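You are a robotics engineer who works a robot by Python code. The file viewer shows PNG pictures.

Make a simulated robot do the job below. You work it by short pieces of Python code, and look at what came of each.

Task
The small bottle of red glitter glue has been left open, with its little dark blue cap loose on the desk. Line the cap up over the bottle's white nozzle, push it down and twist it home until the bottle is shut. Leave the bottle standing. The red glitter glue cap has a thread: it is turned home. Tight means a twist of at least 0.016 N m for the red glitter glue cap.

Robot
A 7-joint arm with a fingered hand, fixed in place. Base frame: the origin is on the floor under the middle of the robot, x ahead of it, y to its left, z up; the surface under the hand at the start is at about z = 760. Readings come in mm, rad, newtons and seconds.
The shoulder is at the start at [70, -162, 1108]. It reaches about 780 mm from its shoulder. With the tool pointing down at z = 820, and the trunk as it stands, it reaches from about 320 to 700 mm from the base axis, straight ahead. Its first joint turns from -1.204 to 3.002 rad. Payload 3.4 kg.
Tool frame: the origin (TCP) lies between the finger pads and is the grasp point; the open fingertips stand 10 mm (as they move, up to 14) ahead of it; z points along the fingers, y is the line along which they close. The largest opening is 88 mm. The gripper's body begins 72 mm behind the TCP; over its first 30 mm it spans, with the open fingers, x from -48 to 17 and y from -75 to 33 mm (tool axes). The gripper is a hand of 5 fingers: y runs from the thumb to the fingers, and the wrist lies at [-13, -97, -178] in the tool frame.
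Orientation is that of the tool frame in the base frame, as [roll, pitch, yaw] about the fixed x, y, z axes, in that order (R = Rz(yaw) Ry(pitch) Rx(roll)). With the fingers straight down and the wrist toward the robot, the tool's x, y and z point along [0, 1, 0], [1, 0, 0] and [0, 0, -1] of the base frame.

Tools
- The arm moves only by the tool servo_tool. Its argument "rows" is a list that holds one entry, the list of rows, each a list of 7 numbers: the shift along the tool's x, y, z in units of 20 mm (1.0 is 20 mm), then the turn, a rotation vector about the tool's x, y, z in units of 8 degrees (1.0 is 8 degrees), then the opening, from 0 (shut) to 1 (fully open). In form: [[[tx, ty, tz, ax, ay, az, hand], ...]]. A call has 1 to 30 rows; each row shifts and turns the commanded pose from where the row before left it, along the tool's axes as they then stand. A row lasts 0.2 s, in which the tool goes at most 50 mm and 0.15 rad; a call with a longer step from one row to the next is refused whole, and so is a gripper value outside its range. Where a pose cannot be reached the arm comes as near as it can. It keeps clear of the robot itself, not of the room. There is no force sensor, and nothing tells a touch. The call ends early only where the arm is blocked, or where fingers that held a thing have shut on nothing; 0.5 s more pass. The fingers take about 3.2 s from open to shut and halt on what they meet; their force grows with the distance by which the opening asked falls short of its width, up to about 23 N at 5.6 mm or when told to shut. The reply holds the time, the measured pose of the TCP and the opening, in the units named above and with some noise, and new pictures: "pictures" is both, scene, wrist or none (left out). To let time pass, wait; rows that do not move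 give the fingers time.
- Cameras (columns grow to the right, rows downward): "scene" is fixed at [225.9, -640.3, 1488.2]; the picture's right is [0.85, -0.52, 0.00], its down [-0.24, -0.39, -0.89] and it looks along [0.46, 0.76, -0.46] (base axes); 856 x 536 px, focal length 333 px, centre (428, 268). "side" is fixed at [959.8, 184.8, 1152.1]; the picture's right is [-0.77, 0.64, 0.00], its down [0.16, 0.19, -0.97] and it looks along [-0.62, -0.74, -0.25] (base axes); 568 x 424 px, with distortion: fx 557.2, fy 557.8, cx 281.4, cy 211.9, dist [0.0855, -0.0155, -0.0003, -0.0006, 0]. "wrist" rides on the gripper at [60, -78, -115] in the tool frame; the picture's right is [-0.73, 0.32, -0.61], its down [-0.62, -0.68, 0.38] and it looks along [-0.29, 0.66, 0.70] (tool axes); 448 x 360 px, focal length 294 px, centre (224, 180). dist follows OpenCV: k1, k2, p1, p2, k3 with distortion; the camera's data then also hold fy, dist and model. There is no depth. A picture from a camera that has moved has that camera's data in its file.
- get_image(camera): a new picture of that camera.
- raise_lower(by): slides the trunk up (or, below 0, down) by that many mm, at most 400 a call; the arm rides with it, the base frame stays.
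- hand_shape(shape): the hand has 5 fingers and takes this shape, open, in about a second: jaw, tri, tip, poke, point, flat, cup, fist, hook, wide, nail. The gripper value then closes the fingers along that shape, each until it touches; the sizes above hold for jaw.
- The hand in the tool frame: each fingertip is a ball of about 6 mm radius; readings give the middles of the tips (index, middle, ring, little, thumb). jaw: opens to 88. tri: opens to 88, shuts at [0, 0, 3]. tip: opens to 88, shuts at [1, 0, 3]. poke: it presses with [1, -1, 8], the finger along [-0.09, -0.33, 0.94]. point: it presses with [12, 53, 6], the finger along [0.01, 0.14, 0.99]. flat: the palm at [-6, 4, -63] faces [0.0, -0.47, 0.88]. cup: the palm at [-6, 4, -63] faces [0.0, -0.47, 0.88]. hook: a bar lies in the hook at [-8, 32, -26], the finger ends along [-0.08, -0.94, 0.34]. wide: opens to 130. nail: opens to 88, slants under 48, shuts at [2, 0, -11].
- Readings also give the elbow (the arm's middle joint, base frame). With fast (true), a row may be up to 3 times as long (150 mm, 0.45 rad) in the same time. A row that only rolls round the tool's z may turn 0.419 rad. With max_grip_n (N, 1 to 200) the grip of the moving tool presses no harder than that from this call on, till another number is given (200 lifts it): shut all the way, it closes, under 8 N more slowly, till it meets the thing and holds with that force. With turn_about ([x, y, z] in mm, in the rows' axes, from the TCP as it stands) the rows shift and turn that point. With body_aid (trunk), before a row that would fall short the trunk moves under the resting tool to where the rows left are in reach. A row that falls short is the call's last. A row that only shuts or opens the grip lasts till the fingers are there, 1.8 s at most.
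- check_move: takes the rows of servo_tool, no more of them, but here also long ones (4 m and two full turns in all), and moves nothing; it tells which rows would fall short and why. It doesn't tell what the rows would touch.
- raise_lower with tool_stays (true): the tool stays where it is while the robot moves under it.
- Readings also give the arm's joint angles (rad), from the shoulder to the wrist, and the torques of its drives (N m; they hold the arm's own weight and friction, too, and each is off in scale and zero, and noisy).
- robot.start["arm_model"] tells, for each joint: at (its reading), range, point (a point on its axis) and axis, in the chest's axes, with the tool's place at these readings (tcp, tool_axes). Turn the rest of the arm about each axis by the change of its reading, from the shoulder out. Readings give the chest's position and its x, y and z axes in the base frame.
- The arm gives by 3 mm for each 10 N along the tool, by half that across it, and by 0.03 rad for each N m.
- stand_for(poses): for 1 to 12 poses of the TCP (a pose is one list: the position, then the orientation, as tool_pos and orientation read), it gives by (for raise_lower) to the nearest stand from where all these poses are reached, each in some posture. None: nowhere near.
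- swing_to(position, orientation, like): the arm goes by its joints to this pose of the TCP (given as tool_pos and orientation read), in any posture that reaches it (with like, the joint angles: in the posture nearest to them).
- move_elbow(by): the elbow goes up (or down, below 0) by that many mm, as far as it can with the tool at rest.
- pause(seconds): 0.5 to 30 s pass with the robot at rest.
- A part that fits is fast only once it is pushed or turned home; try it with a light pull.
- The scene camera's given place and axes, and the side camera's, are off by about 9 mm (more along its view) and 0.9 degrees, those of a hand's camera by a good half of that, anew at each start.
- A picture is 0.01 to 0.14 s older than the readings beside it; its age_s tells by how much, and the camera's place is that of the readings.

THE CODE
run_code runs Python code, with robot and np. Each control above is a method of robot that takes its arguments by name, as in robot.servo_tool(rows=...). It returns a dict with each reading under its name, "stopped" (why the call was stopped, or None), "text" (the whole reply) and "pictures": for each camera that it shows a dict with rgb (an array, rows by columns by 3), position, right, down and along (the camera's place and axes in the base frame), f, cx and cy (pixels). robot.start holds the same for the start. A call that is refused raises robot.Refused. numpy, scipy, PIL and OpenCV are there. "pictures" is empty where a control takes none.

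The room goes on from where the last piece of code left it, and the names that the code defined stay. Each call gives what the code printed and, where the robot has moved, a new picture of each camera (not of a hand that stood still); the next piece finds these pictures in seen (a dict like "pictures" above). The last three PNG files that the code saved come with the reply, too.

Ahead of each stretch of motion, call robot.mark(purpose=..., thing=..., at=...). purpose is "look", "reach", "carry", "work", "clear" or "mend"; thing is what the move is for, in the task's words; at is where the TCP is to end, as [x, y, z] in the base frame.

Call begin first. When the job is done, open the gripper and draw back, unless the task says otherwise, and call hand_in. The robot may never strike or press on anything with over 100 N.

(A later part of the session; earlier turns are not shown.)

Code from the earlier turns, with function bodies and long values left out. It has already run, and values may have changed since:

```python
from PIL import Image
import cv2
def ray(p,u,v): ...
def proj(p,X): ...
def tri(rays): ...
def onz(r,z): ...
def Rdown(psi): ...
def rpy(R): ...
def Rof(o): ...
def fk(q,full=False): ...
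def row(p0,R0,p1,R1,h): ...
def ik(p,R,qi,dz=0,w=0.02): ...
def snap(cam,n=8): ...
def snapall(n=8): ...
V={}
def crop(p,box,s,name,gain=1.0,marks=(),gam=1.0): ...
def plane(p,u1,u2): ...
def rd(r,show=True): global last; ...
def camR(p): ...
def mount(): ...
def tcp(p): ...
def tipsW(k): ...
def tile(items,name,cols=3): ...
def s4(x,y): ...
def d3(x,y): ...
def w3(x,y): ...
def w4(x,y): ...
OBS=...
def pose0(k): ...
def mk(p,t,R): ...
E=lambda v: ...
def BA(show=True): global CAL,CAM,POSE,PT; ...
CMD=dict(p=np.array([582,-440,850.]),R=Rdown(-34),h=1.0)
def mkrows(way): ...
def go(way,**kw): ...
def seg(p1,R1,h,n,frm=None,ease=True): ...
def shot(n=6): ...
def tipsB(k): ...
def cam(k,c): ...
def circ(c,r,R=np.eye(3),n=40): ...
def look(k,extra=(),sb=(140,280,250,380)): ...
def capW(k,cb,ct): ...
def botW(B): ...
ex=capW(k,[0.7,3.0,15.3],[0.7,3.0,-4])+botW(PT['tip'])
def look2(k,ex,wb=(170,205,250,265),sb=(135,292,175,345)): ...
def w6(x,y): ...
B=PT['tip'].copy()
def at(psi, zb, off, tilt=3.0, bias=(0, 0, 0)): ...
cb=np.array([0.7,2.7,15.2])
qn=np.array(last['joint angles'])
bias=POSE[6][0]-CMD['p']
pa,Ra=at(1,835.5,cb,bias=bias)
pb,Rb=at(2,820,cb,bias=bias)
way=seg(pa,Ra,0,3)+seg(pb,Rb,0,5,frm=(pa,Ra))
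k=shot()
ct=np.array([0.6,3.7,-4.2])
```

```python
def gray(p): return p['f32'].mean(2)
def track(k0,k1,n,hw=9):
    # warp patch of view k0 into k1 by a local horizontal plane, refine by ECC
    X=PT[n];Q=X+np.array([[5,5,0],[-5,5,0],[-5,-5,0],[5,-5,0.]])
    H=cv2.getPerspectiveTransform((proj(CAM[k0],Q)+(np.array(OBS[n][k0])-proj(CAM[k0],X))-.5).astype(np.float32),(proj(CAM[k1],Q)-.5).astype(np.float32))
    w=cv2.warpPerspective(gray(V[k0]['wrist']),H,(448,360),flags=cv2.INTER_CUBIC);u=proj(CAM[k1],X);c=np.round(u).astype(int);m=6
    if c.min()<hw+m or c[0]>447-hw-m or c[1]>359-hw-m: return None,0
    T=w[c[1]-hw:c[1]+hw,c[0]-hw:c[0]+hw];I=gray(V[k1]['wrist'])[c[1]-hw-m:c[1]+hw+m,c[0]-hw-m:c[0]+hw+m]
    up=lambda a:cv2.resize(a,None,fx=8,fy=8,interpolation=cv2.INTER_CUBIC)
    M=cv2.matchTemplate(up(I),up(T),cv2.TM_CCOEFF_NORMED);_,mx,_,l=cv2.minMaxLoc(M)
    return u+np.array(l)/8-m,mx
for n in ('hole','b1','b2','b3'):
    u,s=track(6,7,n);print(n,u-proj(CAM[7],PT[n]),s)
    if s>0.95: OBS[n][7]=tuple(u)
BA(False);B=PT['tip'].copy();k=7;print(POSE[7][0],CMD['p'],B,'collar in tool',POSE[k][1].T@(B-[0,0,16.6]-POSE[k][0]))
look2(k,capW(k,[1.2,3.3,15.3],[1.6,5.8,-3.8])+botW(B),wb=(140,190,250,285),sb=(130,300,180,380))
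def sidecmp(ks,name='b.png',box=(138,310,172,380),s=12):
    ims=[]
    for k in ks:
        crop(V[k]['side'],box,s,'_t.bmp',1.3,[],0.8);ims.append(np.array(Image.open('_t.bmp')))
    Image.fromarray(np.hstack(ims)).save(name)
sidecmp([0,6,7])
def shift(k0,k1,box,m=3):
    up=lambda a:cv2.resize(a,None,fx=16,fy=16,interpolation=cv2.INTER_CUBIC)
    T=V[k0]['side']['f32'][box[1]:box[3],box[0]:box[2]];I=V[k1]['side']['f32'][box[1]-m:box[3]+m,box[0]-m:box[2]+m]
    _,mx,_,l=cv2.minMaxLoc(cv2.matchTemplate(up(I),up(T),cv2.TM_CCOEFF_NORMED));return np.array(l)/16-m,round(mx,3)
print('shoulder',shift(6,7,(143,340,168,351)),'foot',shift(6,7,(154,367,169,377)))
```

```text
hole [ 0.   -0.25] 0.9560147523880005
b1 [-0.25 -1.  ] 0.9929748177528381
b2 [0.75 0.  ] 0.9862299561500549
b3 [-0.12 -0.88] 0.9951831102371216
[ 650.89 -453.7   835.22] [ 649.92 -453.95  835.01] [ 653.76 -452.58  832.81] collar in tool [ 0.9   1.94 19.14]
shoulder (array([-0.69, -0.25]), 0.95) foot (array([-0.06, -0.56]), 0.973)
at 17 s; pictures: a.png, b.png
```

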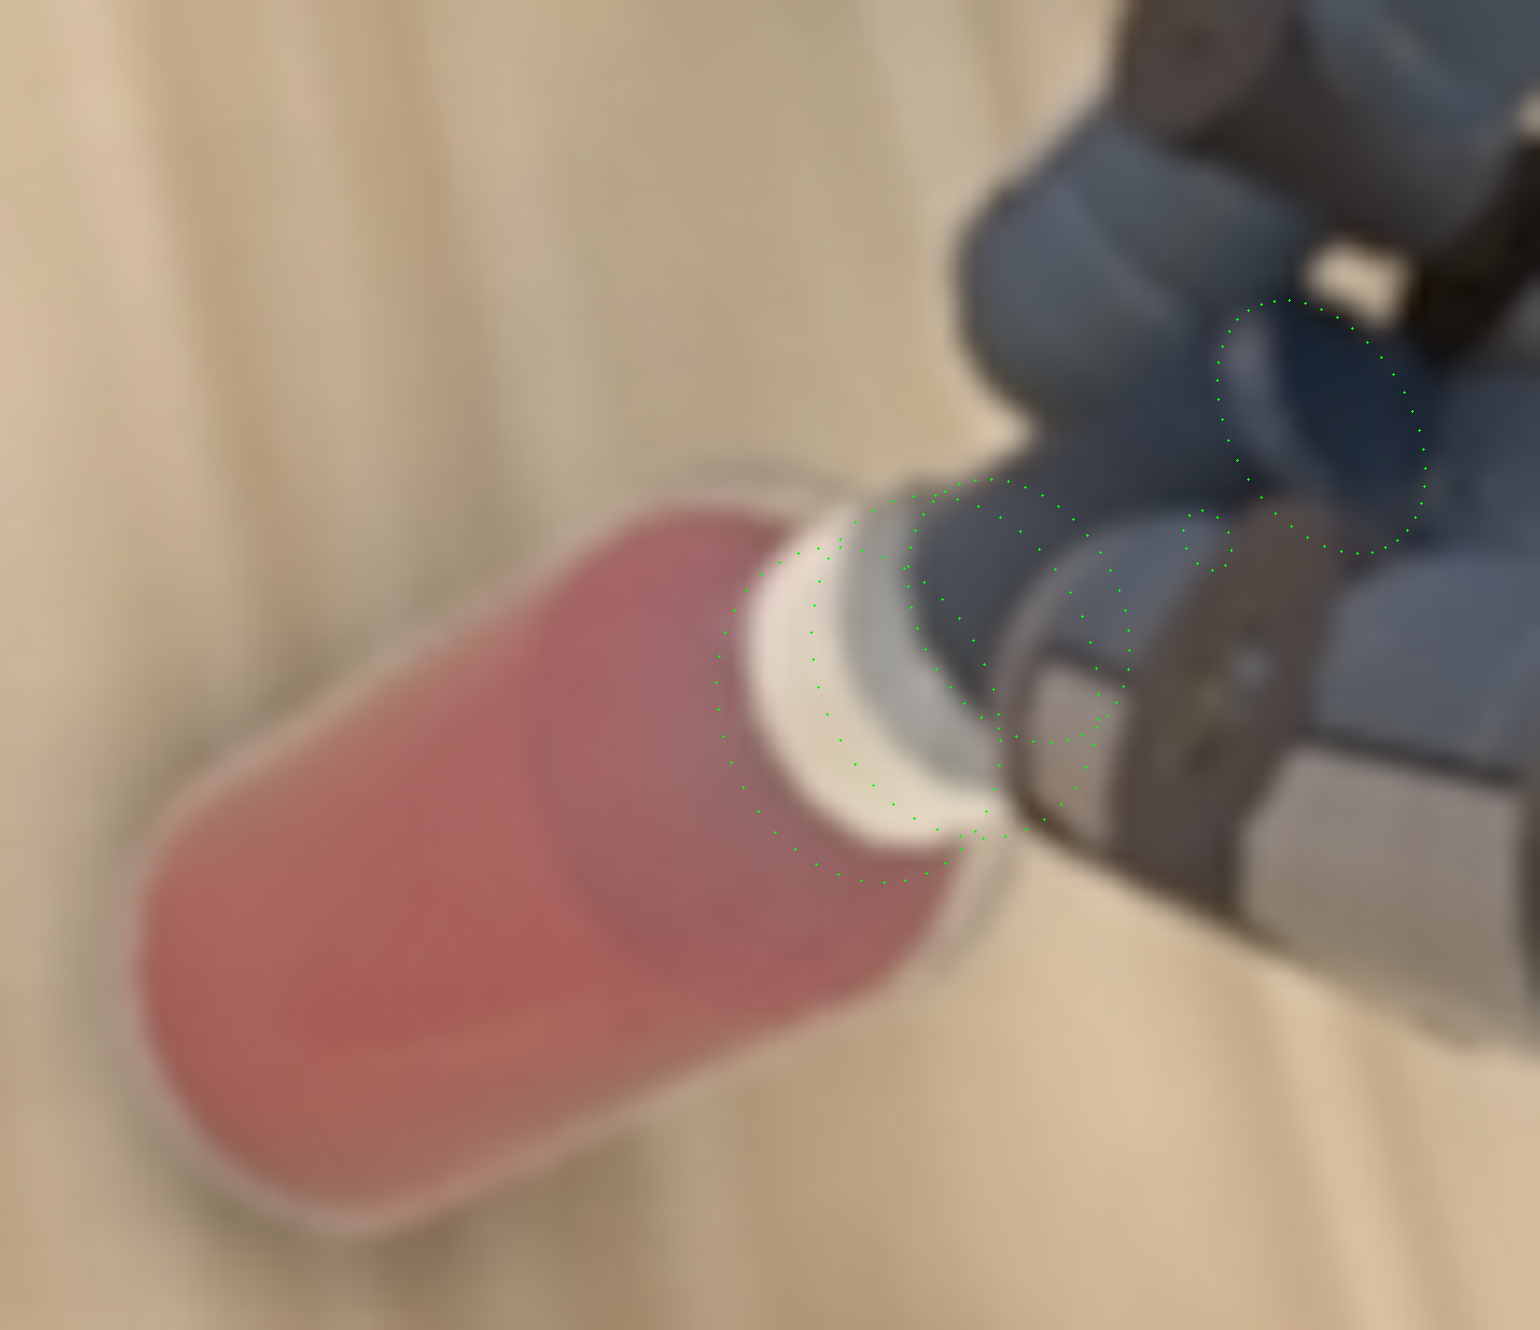

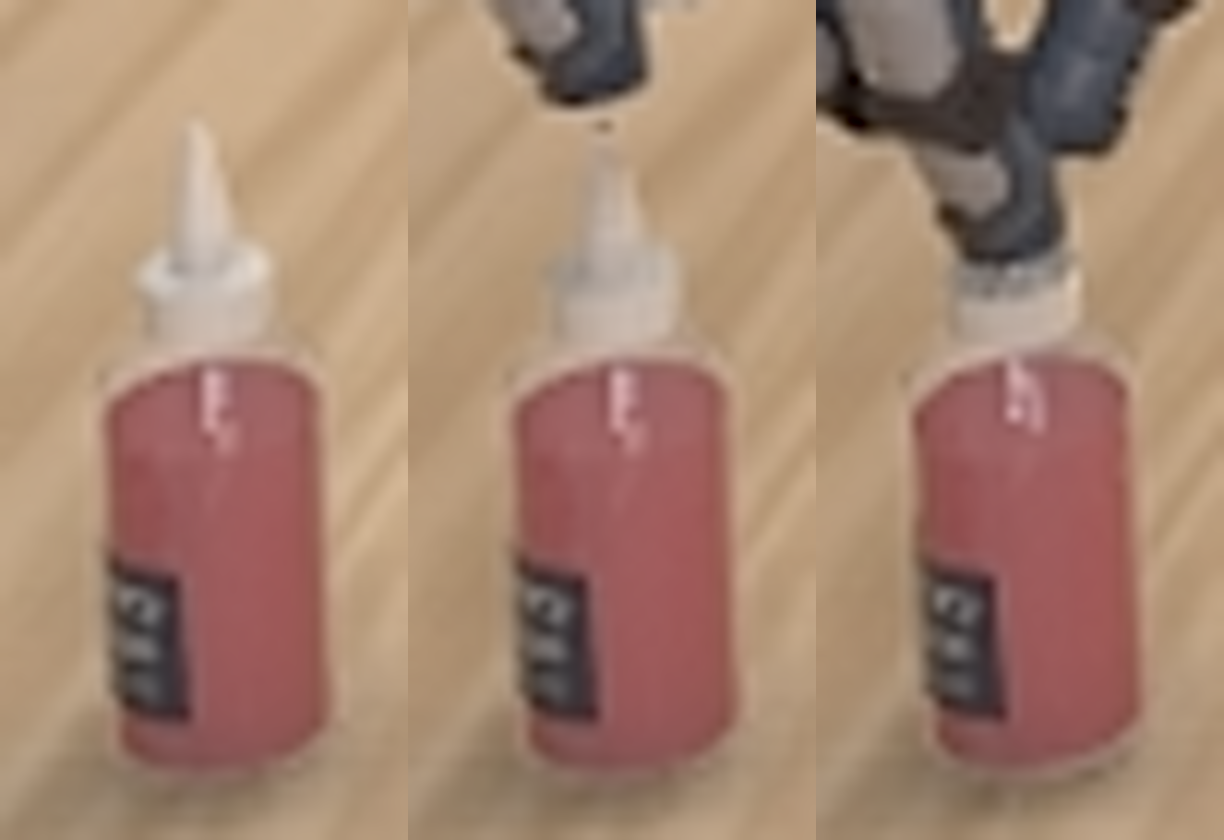

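```python
cb=np.array([1.1,3.4,15.3]);bias=np.array([0.8,0.3,0.1]);TILT=6.5
p,R=at(6,816.0,cb,TILT,bias)
qn=np.array(last['joint angles'])
for psi in [12,10,8,6,-70,-74,-76,-78]:
    q,e=ik(*at(psi,816,cb,TILT),qn,-100);print(psi,q,round(e,1))
robot.mark(purpose='work',thing='dark blue cap',at=[float(v) for v in p])
pa,Ra=at(5,819.5,cb,TILT,bias)
go(seg(pa,Ra,0,2)+seg(p,R,0,3,frm=(pa,Ra)),max_grip_n=8)
def upd(k0=6):
    global B
    k=shot();BA(False)
    for n in ('hole','b1','b2','b3'):
        ks=[j for j in OBS[n] if isinstance(j,int) and j!=k];j=min(ks,key=lambda j:np.linalg.norm(CAM[j]['position']-CAM[k]['position']))
        u,s=track(j,k,n)
        if s>0.95: OBS[n][k]=tuple(u)
    BA(False);print(k,'pose',POSE[k][0],'pose-cmd',POSE[k][0]-CMD['p'],'collar in tool',POSE[k][1].T@(B-[0,0,16.6]-POSE[k][0]),'feat',sum(k in OBS[n] for n in OBS))
    print('shoulder',shift(6,k,(143,340,168,351)),'foot',shift(6,k,(154,367,169,377)),'label',shift(6,k,(149,356,156,371),4))
    return k
k=upd()
look2(k,capW(k,cb,[1.6,5.8,-3.8])+botW(B),wb=(150,190,250,275));sidecmp([0,7,k])
```

```text
12 [ 1.53  0.7  -1.49  0.2   2.08 -1.01 -0.89] 0.1
10 [ 1.5   0.8  -1.42  0.41  1.93 -0.95 -0.71] 0.0
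8 [ 1.5   0.83 -1.45  0.5   1.9  -0.91 -0.61] 0.0
6 [ 1.51  0.86 -1.48  0.57  1.87 -0.87 -0.53] 0.0
-70 [ 1.64  0.6  -1.91  0.62  1.1  -1.24  1.39] 0.0
-74 [ 1.63  0.53 -1.95  0.5   1.15 -1.25  1.4 ] 0.0
-76 [ 1.62  0.49 -1.97  0.4   1.19 -1.25  1.38] 0.0
-78 [ 1.62  0.37 -2.45  0.2   1.7  -1.18  1.31] 0.3
cmd [ 648.   -454.51  830.72] psi 6.0
t 18.2 pos [646.7, -455.0, 834.0] psi 5.70 zaxis [ 117.1   17.8 -993. ] w 2.6 stop None
  tips [[10.0, 9.2, 5.3], [-7.5, 4.8, 1.8], [-20.6, -4.0, -55.0], [-31.3, -4.8, -58.6], [-1.0, -4.2, 0.8]]
  q [1.524, 0.89, -1.491, 0.635, 1.841, -0.866, -0.475] tau [9.62, 0.24, 3.79, 0.81, 0.18, -0.02, 0.05] chest [0.4, -1.7, 1008.7]
8 pose [ 647.08 -454.65  833.57] pose-cmd [-0.92 -0.14  2.85] collar in tool [ 1.28  4.76 18.06] feat 3
shoulder (array([ 0.69, -1.06]), 0.962) foot (array([ 0.75, -1.44]), 0.944) label (array([ 1.75, -0.81]), 0.961)
at 18 s; pictures: scene, wrist, side, a.png, b.png
```

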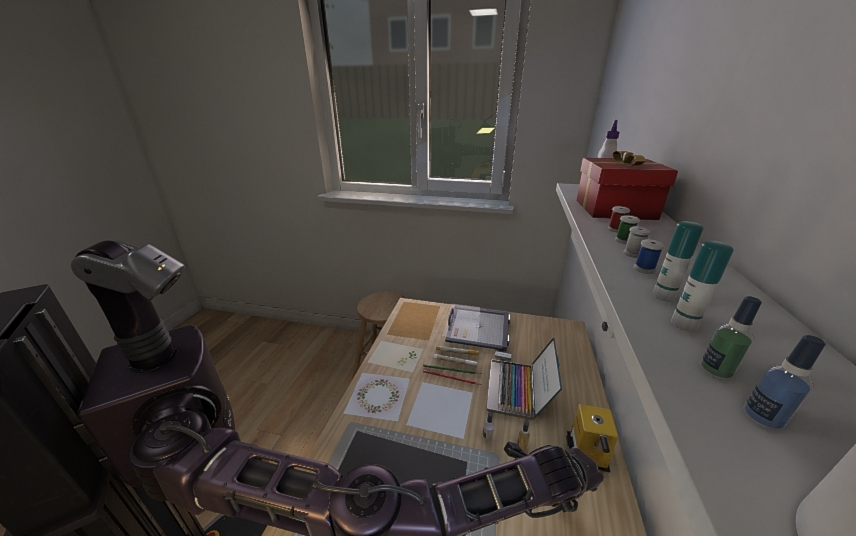

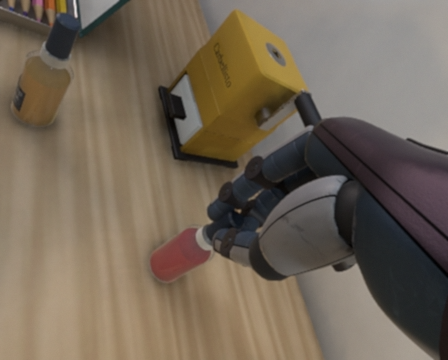

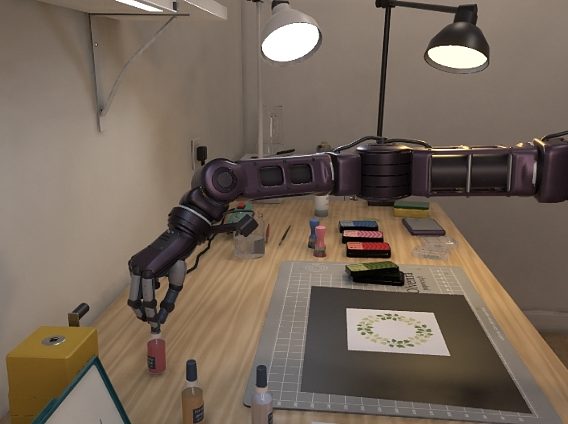

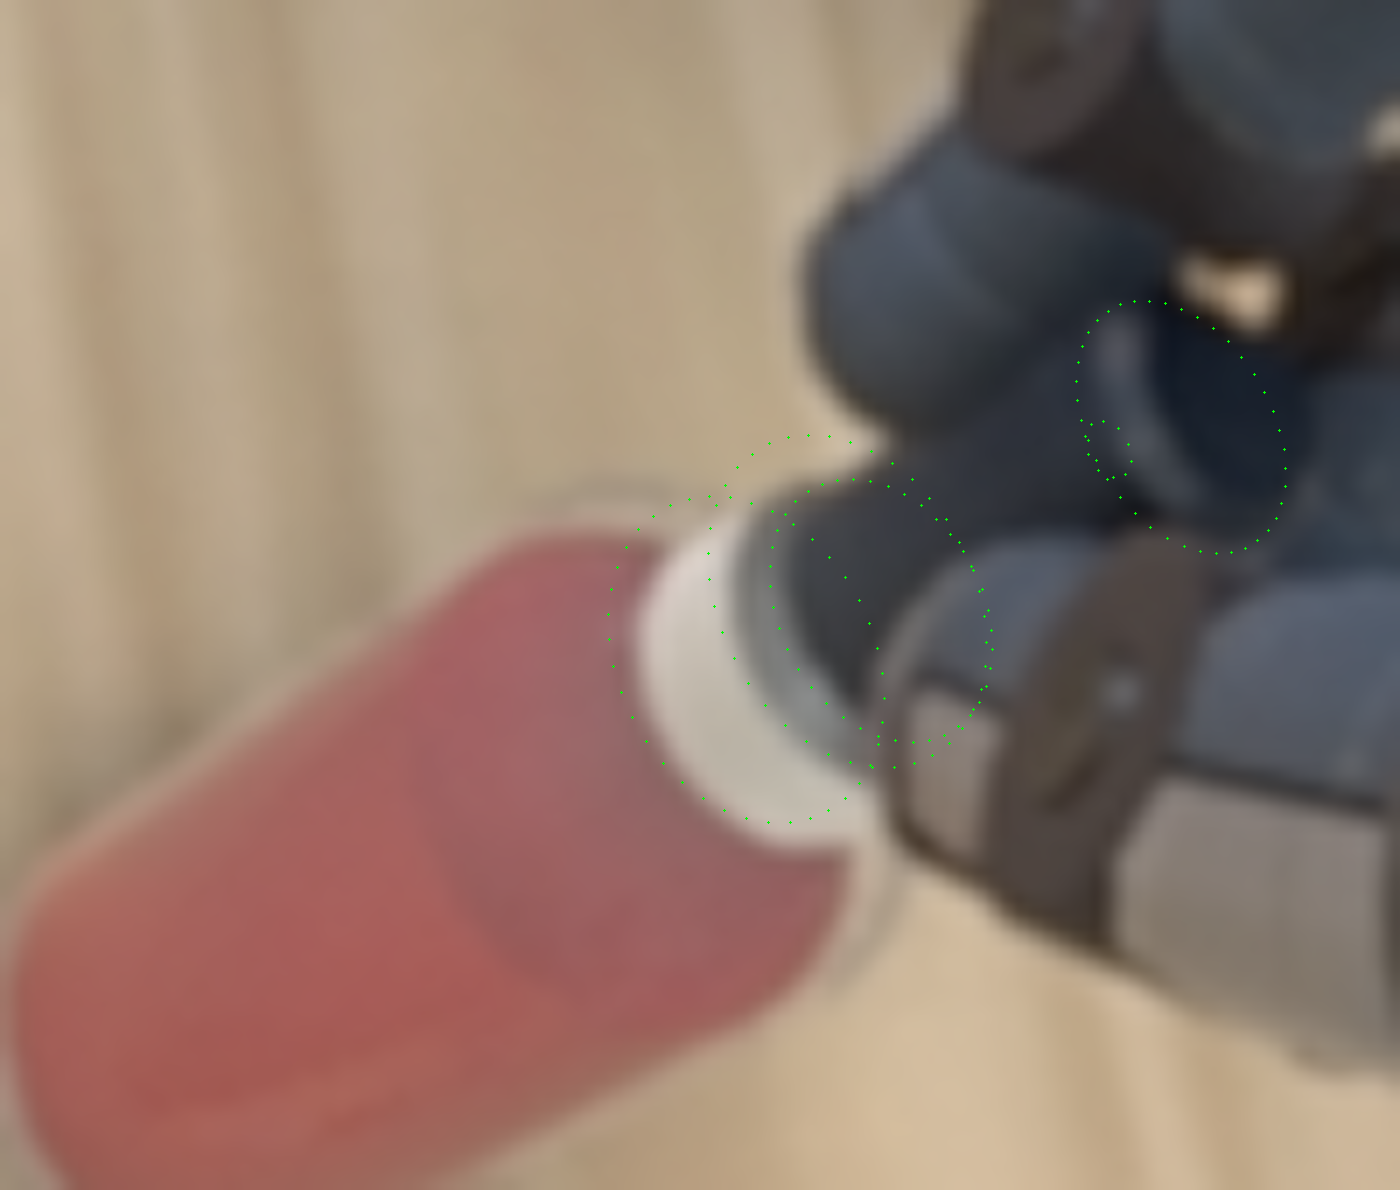

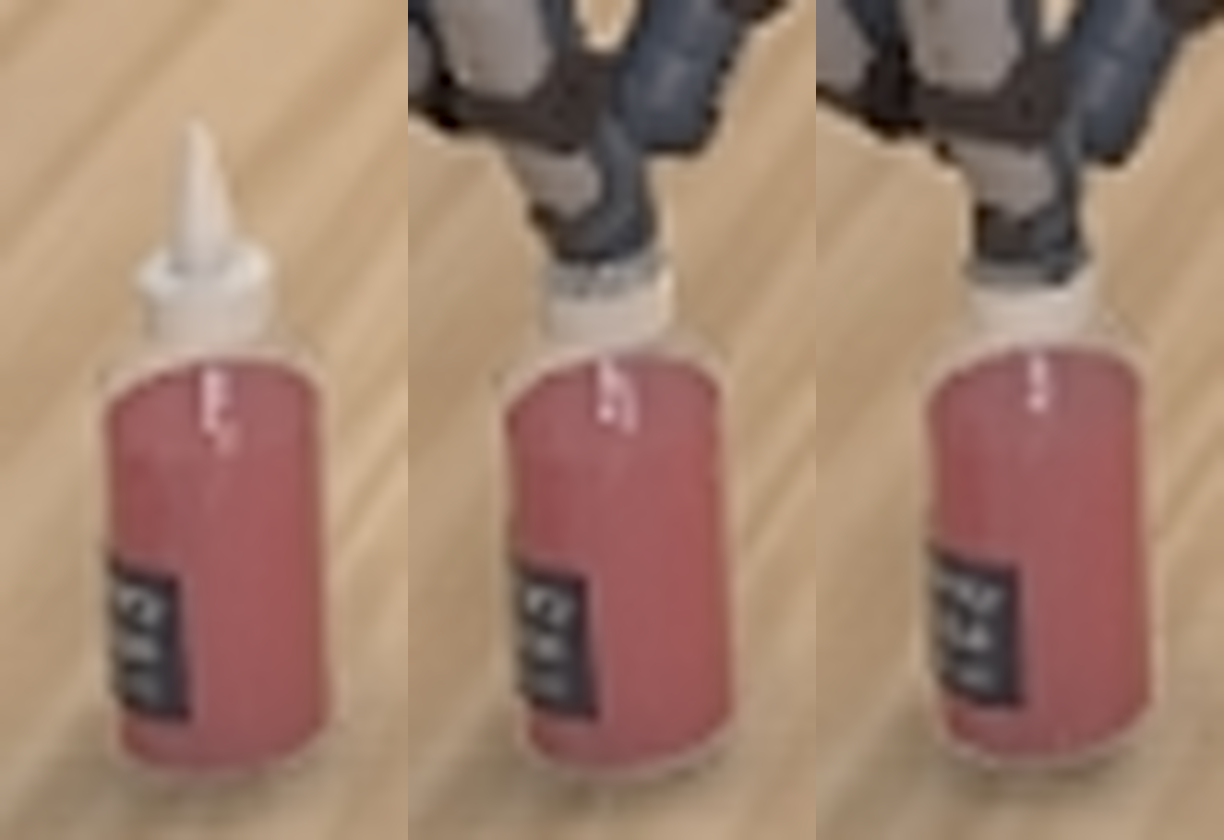

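```python
cb=np.array([0.5,3.3,14.8])
def curpsi(): return np.degrees(np.arctan2(CMD['R'][1,1],CMD['R'][0,1]))
def pose_ax(A,psi,off,tilt):
    R=Rdown(psi)@E([-np.radians(tilt),0,0]);return np.array(A,float)-R@off,R
def arc(A0,A1,psi0,psi1,off,tilt,h,n,tilt1=None):
    out=[];tilt1=tilt if tilt1 is None else tilt1
    for i in range(1,n+1):
        s=i/n;s=0.55*s+0.45*(3*s*s-2*s**3)
        out.append(pose_ax(np.array(A0)+(np.array(A1)-A0)*s,psi0+(psi1-psi0)*s,off,tilt+(tilt1-tilt)*s)+(h,))
    return out
A=CMD['p']+CMD['R']@cb;print(A)
way=arc(A,A-[0,0,0.4],6,-72,cb,TILT,0,12)
t=robot.check_move(rows=[mkrows(way)])['text'];print(t)
if t.startswith('every'):
    robot.mark(purpose='work',thing='dark blue cap',at=[float(v) for v in way[-1][0]])
    go(way)
    k=upd();B2=np.array([652,-454.5,B[2]])
    look2(k,capW(k,cb,[1.0,5.9,-4.3])+botW(B2),wb=(150,190,250,275));sidecmp([0,8,k])
```

```text
[ 652.87 -453.49  816.39]
every row is in reach
fingertips at the last pose, as now bent (base frame): [[664.0, -455.0, 827.0], [645.0, -456.0, 829.0], [628.0, -445.0, 885.0], [619.0, -448.0, 889.0], [649.0, -444.0, 829.0]]
cmd [ 650.86 -448.94  830.32] psi -72.0
t 21.2 pos [650.4, -449.4, 833.6] psi -71.93 zaxis [  40.9 -105.9 -993.5] w 0.9 stop None
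  tips [[10.0, 9.2, 5.3], [-7.1, 3.3, 1.2], [-20.6, -4.0, -55.0], [-31.3, -4.8, -58.6], [-0.1, -4.7, 2.7]]
  q [1.651, 0.59, -1.913, 0.609, 1.1, -1.264, 1.414] tau [12.06, -1.22, 3.94, -0.05, 0.18, 0.17, 0.1] chest [0.6, -2.1, 1008.7]
9 pose [ 651.27 -448.31  832.97] pose-cmd [0.4  0.63 2.65] collar in tool [ 0.94  2.93 17.2 ] feat 1
shoulder (array([ 0.  , -0.75]), 0.971) foot (array([ 0.81, -1.31]), 0.933) label (array([ 1.25, -0.44]), 0.961)
at 21 s; pictures: scene, wrist, side, a.png, b.png
```

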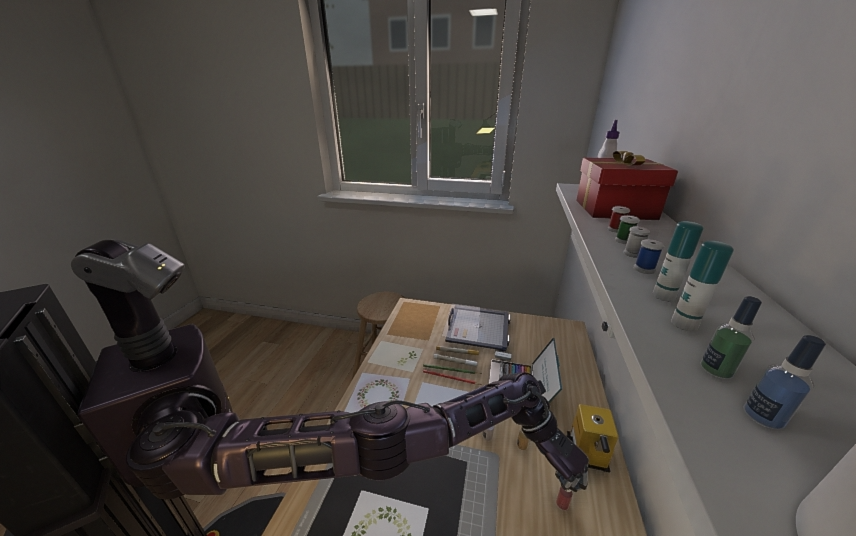

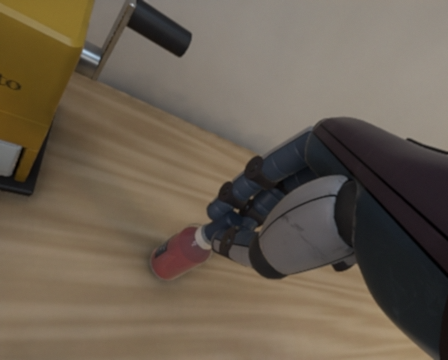

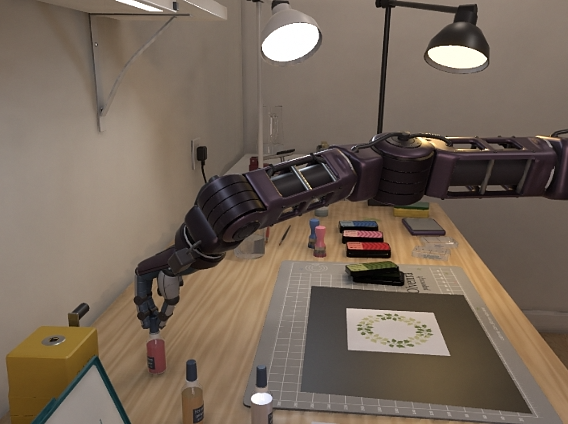

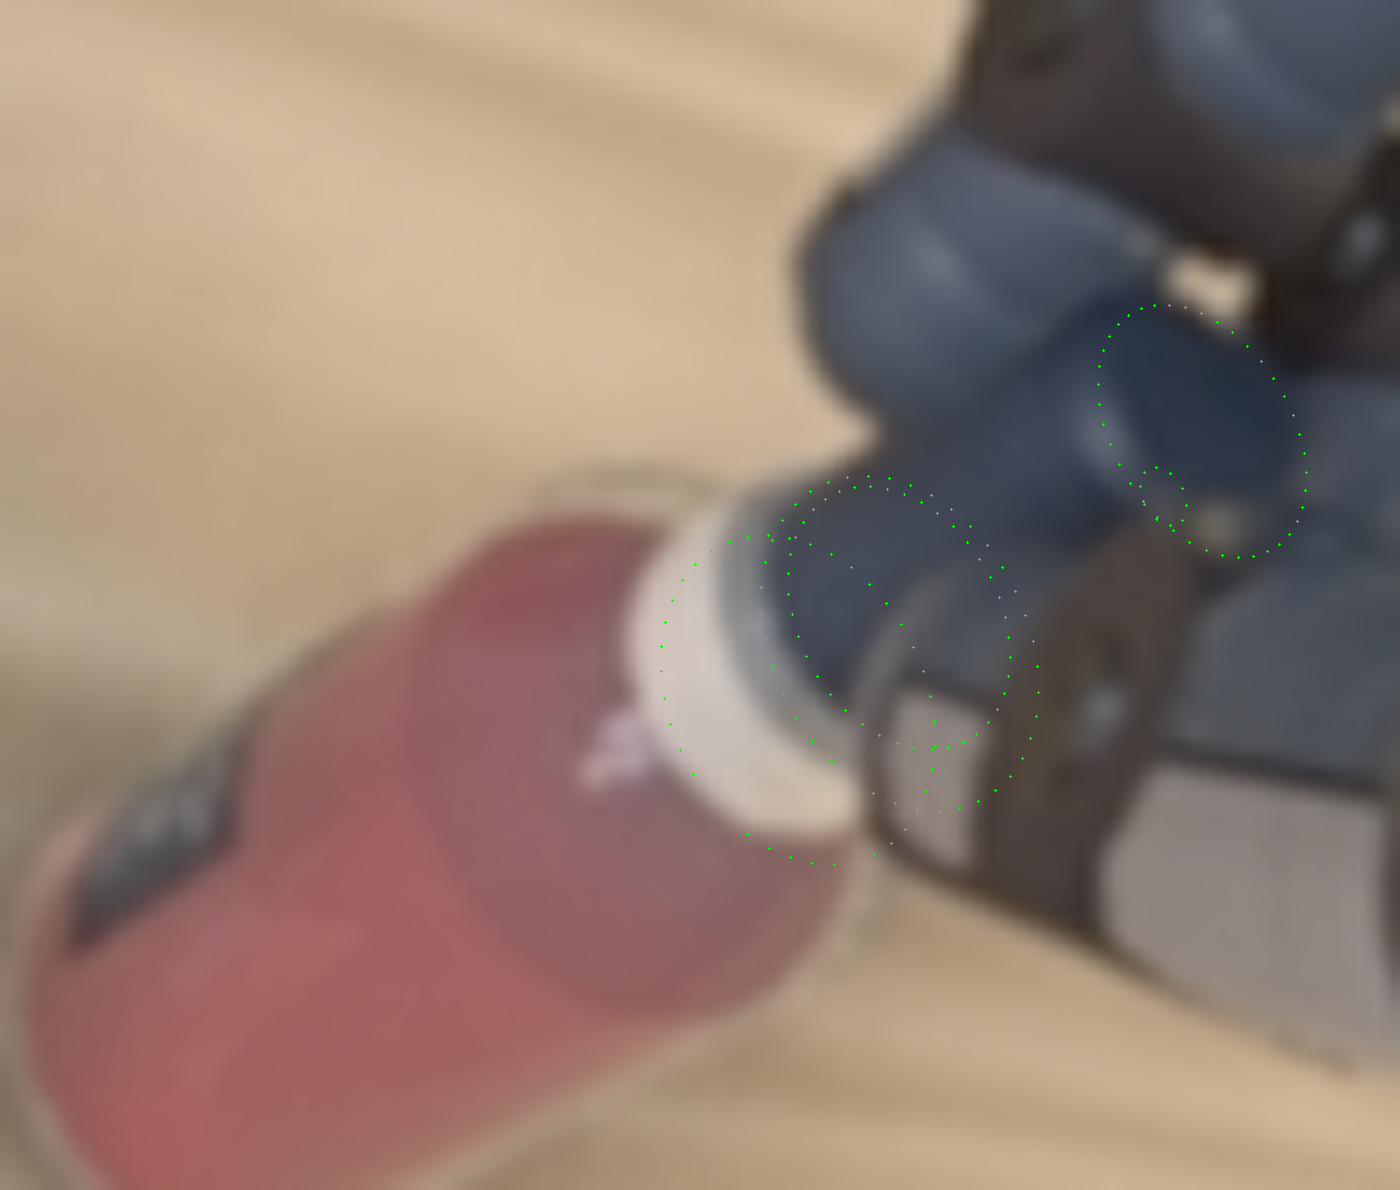

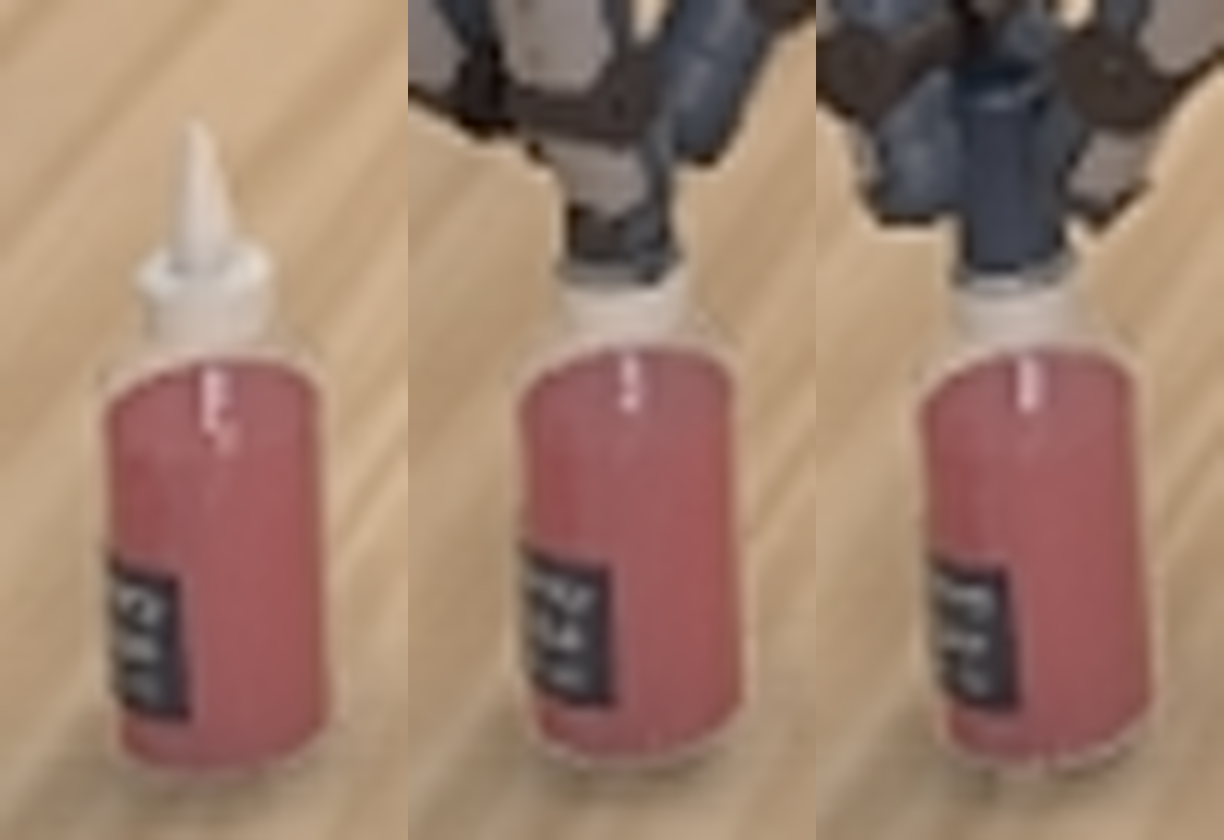

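```python
robot.mark(purpose='work',thing='dark blue cap',at=[float(v) for v in CMD['p']])
go([(CMD['p']+[0,0,0.3*i],CMD['R'],0.15) for i in (1,2,3)])
k=upd()
look2(k,capW(k,cb,[1.0,5.9,-4.3])+botW(B2),wb=(150,190,250,275));sidecmp([0,9,k],box=(130,305,180,380),s=10)
```

```text
cmd [ 650.86 -448.94  831.22] psi -72.0
t 22.9 pos [652.2, -448.5, 830.3] psi -71.92 zaxis [  38.4 -104.6 -993.8] w 12.4 stop None
  tips [[7.5, 12.9, 4.1], [-7.0, 13.3, 3.1], [-20.9, -5.6, -47.3], [-30.4, -6.5, -54.5], [-0.1, -13.3, 2.9]]
  q [1.649, 0.588, -1.911, 0.607, 1.1, -1.262, 1.414] tau [15.12, -0.49, 3.96, -0.91, -0.41, 0.26, 0.05] chest [1.9, -1.6, 1008.2]
10 pose [ 652.12 -448.24  831.15] pose-cmd [ 1.26  0.7  -0.07] collar in tool [ 0.14  2.96 15.36] feat 1
shoulder (array([-2.94,  0.12]), 0.903) foot (array([-0.94, -0.19]), 0.864) label (array([0., 1.]), 0.866)
at 23 s; pictures: scene, wrist, side, a.png, b.png
```

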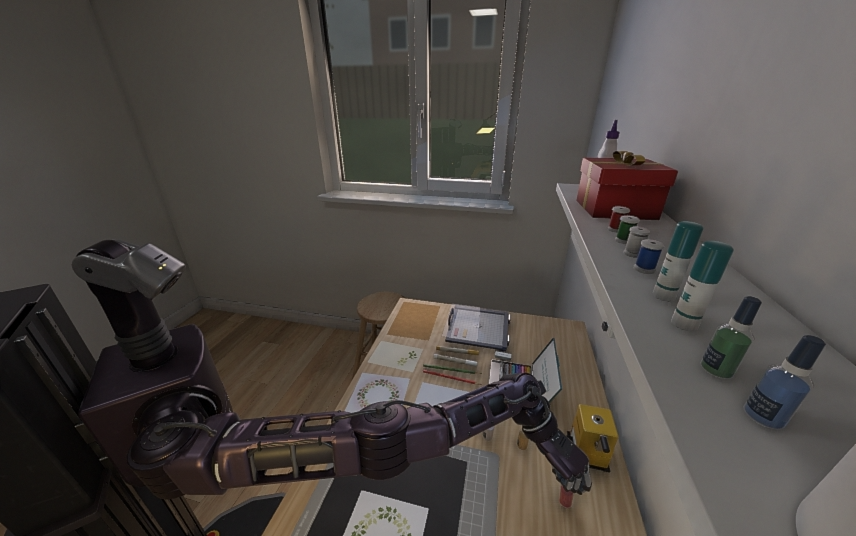

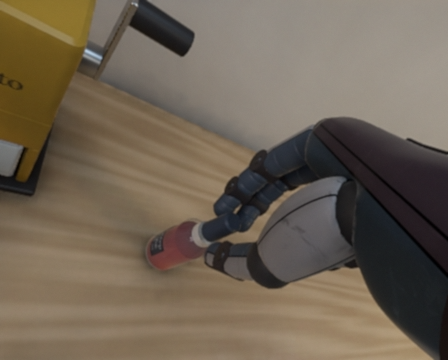

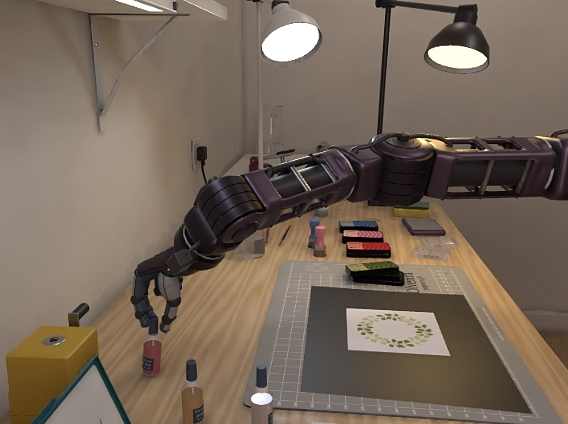

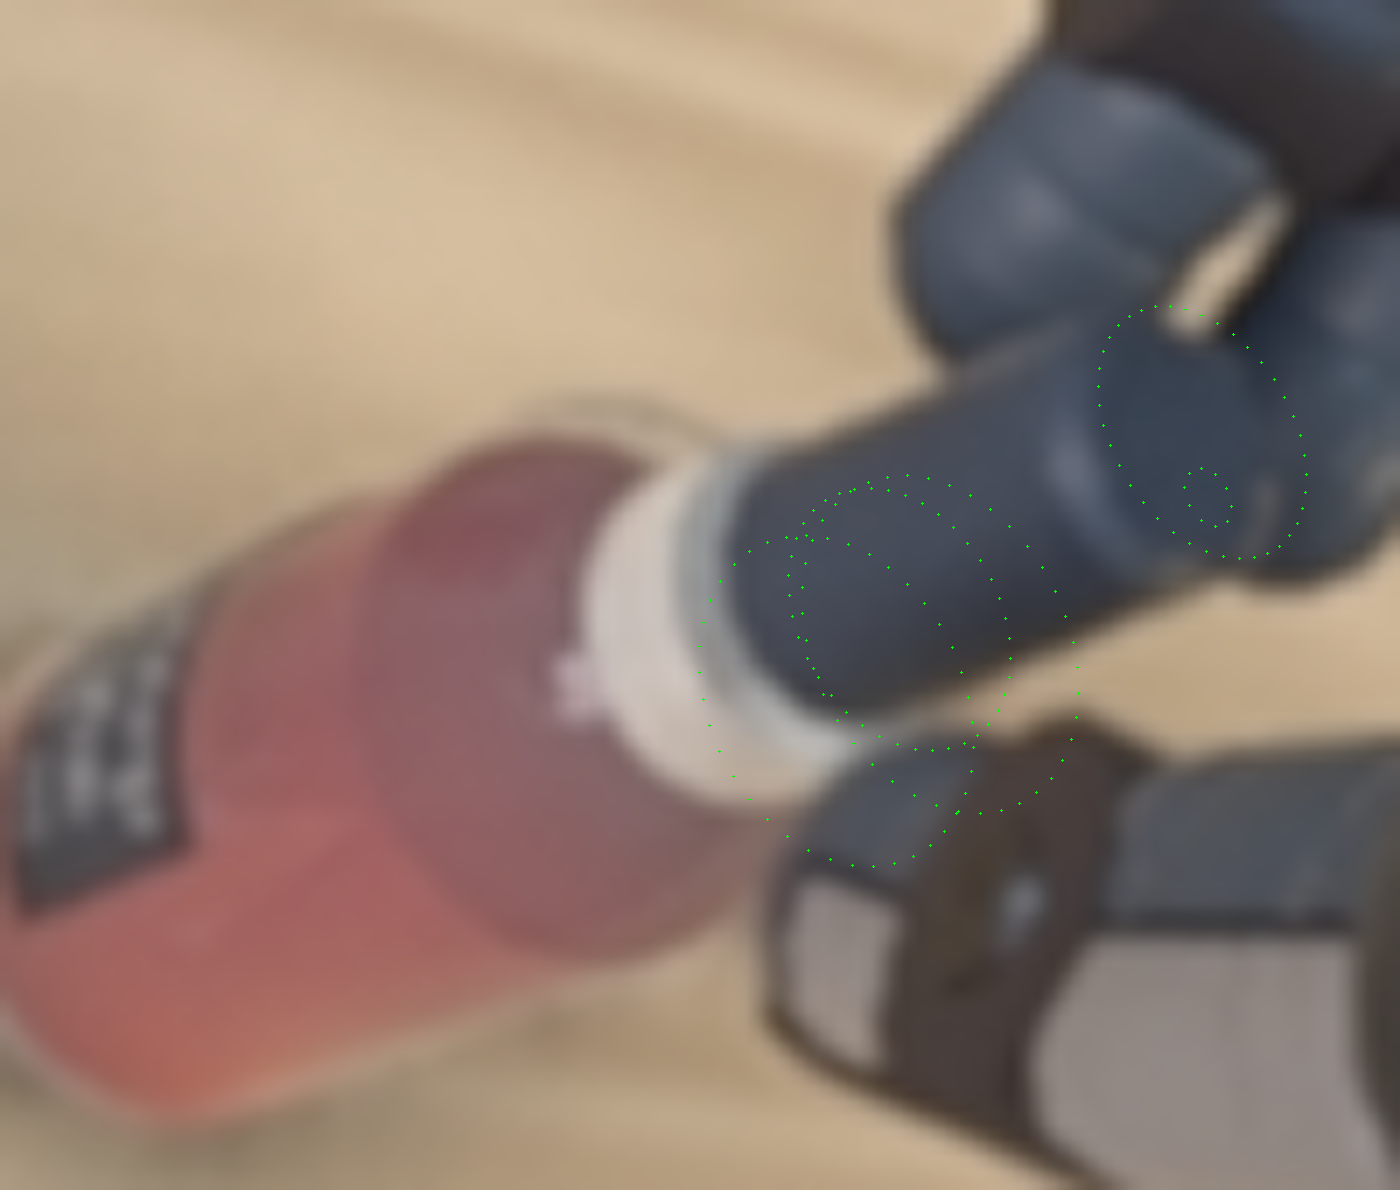

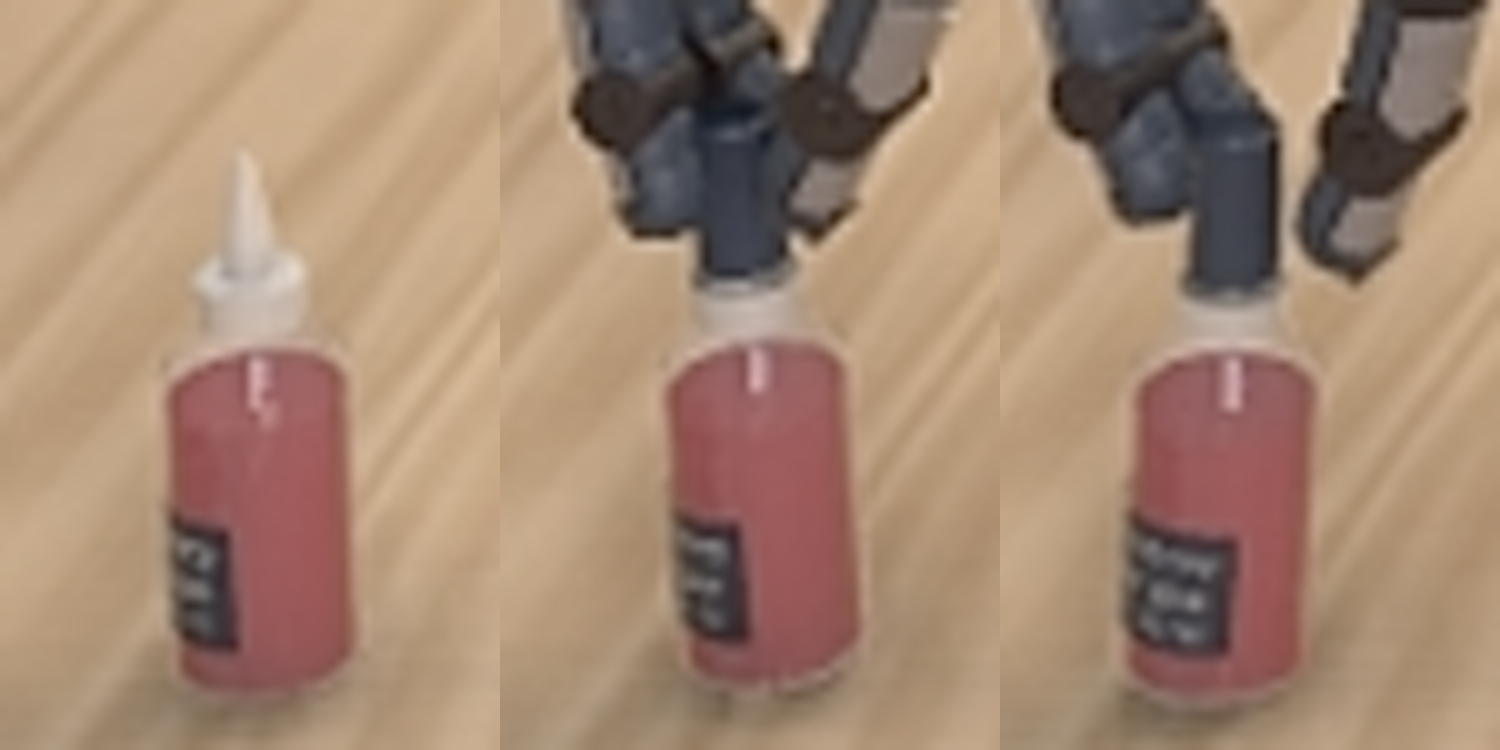

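```python
p0,R0=CMD['p'].copy(),CMD['R'];Rd=Rdown(-72)
way=[(p0+Rd@[2*i/5,5*i/5,0],R0,0.15+0.036*i) for i in range(1,6)]
pe=np.array([654,-450,853.]);Re=Rdown(-45)@E([-np.radians(6),0,0])
way+=seg(pe,Re,0.40,5,frm=way[-1])
t=robot.check_move(rows=[mkrows(way)])['text'];print(t)
print(ik(way[4][0],way[4][1],np.array(last['joint angles']),-102))
```

```text
every row is in reach
fingertips at the last pose, as now bent (base frame): [[669.0, -454.0, 851.0], [659.0, -464.0, 852.0], [632.0, -457.0, 899.0], [624.0, -463.0, 906.0], [645.0, -440.0, 849.0]]
(array([ 1.62,  0.53, -1.9 ,  0.46,  1.12, -1.22,  1.34]), np.float64(3.3808219419541633e-06))
at 23 s; pictures: scene, wrist, side
```

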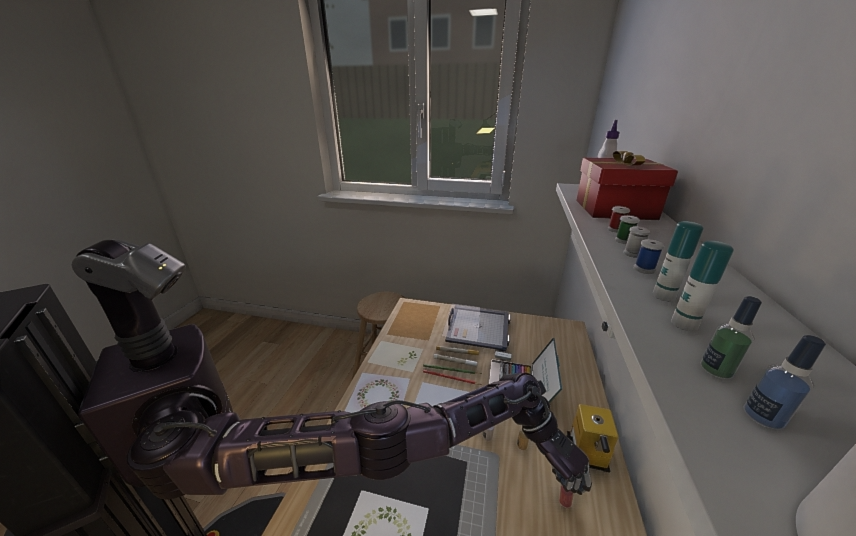

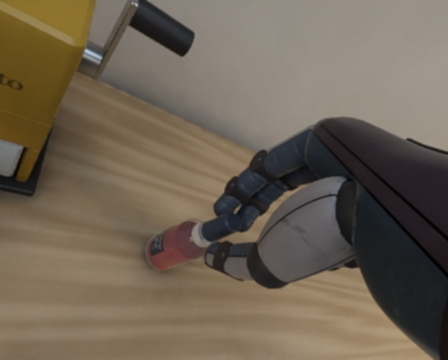

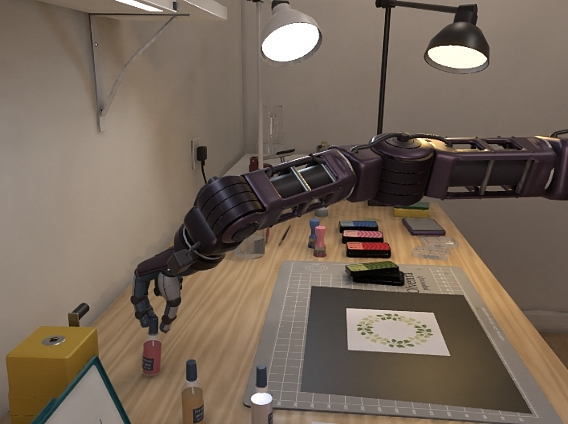

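```python
pe[2]=856;way=way[:5]+seg(pe,Re,0.40,5,frm=way[4])
robot.mark(purpose='clear',thing='dark blue cap',at=[float(v) for v in pe])
go(way)
k=upd()
B2=np.array([660,-454,B[2]])
def capB(Bx,zb): return [circ([Bx[0],Bx[1],zb],5.7),circ([Bx[0],Bx[1],zb+19.3],5.2)]
look2(k,capB(B2,818)+botW(B2)[1:],wb=(140,190,240,275));sidecmp([0,10,k],box=(130,305,180,380),s=10)
```

```text
cmd [ 654. -450.  856.] psi -45.0
t 25.5 pos [654.4, -448.9, 856.1] psi -44.96 zaxis [  71.1  -72.4 -994.8] w 32.5 stop None
  tips [[6.9, 24.3, 4.0], [-7.1, 24.1, 2.6], [-20.9, -5.6, -47.3], [-29.6, -7.0, -52.3], [-0.3, -24.7, 2.3]]
  q [1.754, 0.803, -1.915, 0.904, 1.164, -1.037, 1.058] tau [12.97, -1.35, 5.56, -0.6, -0.18, 0.37, 0.15] chest [1.7, -1.9, 1007.5]
11 pose [ 654.41 -448.21  856.2 ] pose-cmd [0.41 1.79 0.2 ] collar in tool [-3.52 -1.37 40.06] feat 2
shoulder (array([-3.  , -0.25]), 0.353) foot (array([-2.12,  0.25]), 0.846) label (array([-1.31,  1.31]), 0.904)
at 25 s; pictures: scene, wrist, side, a.png, b.png
```

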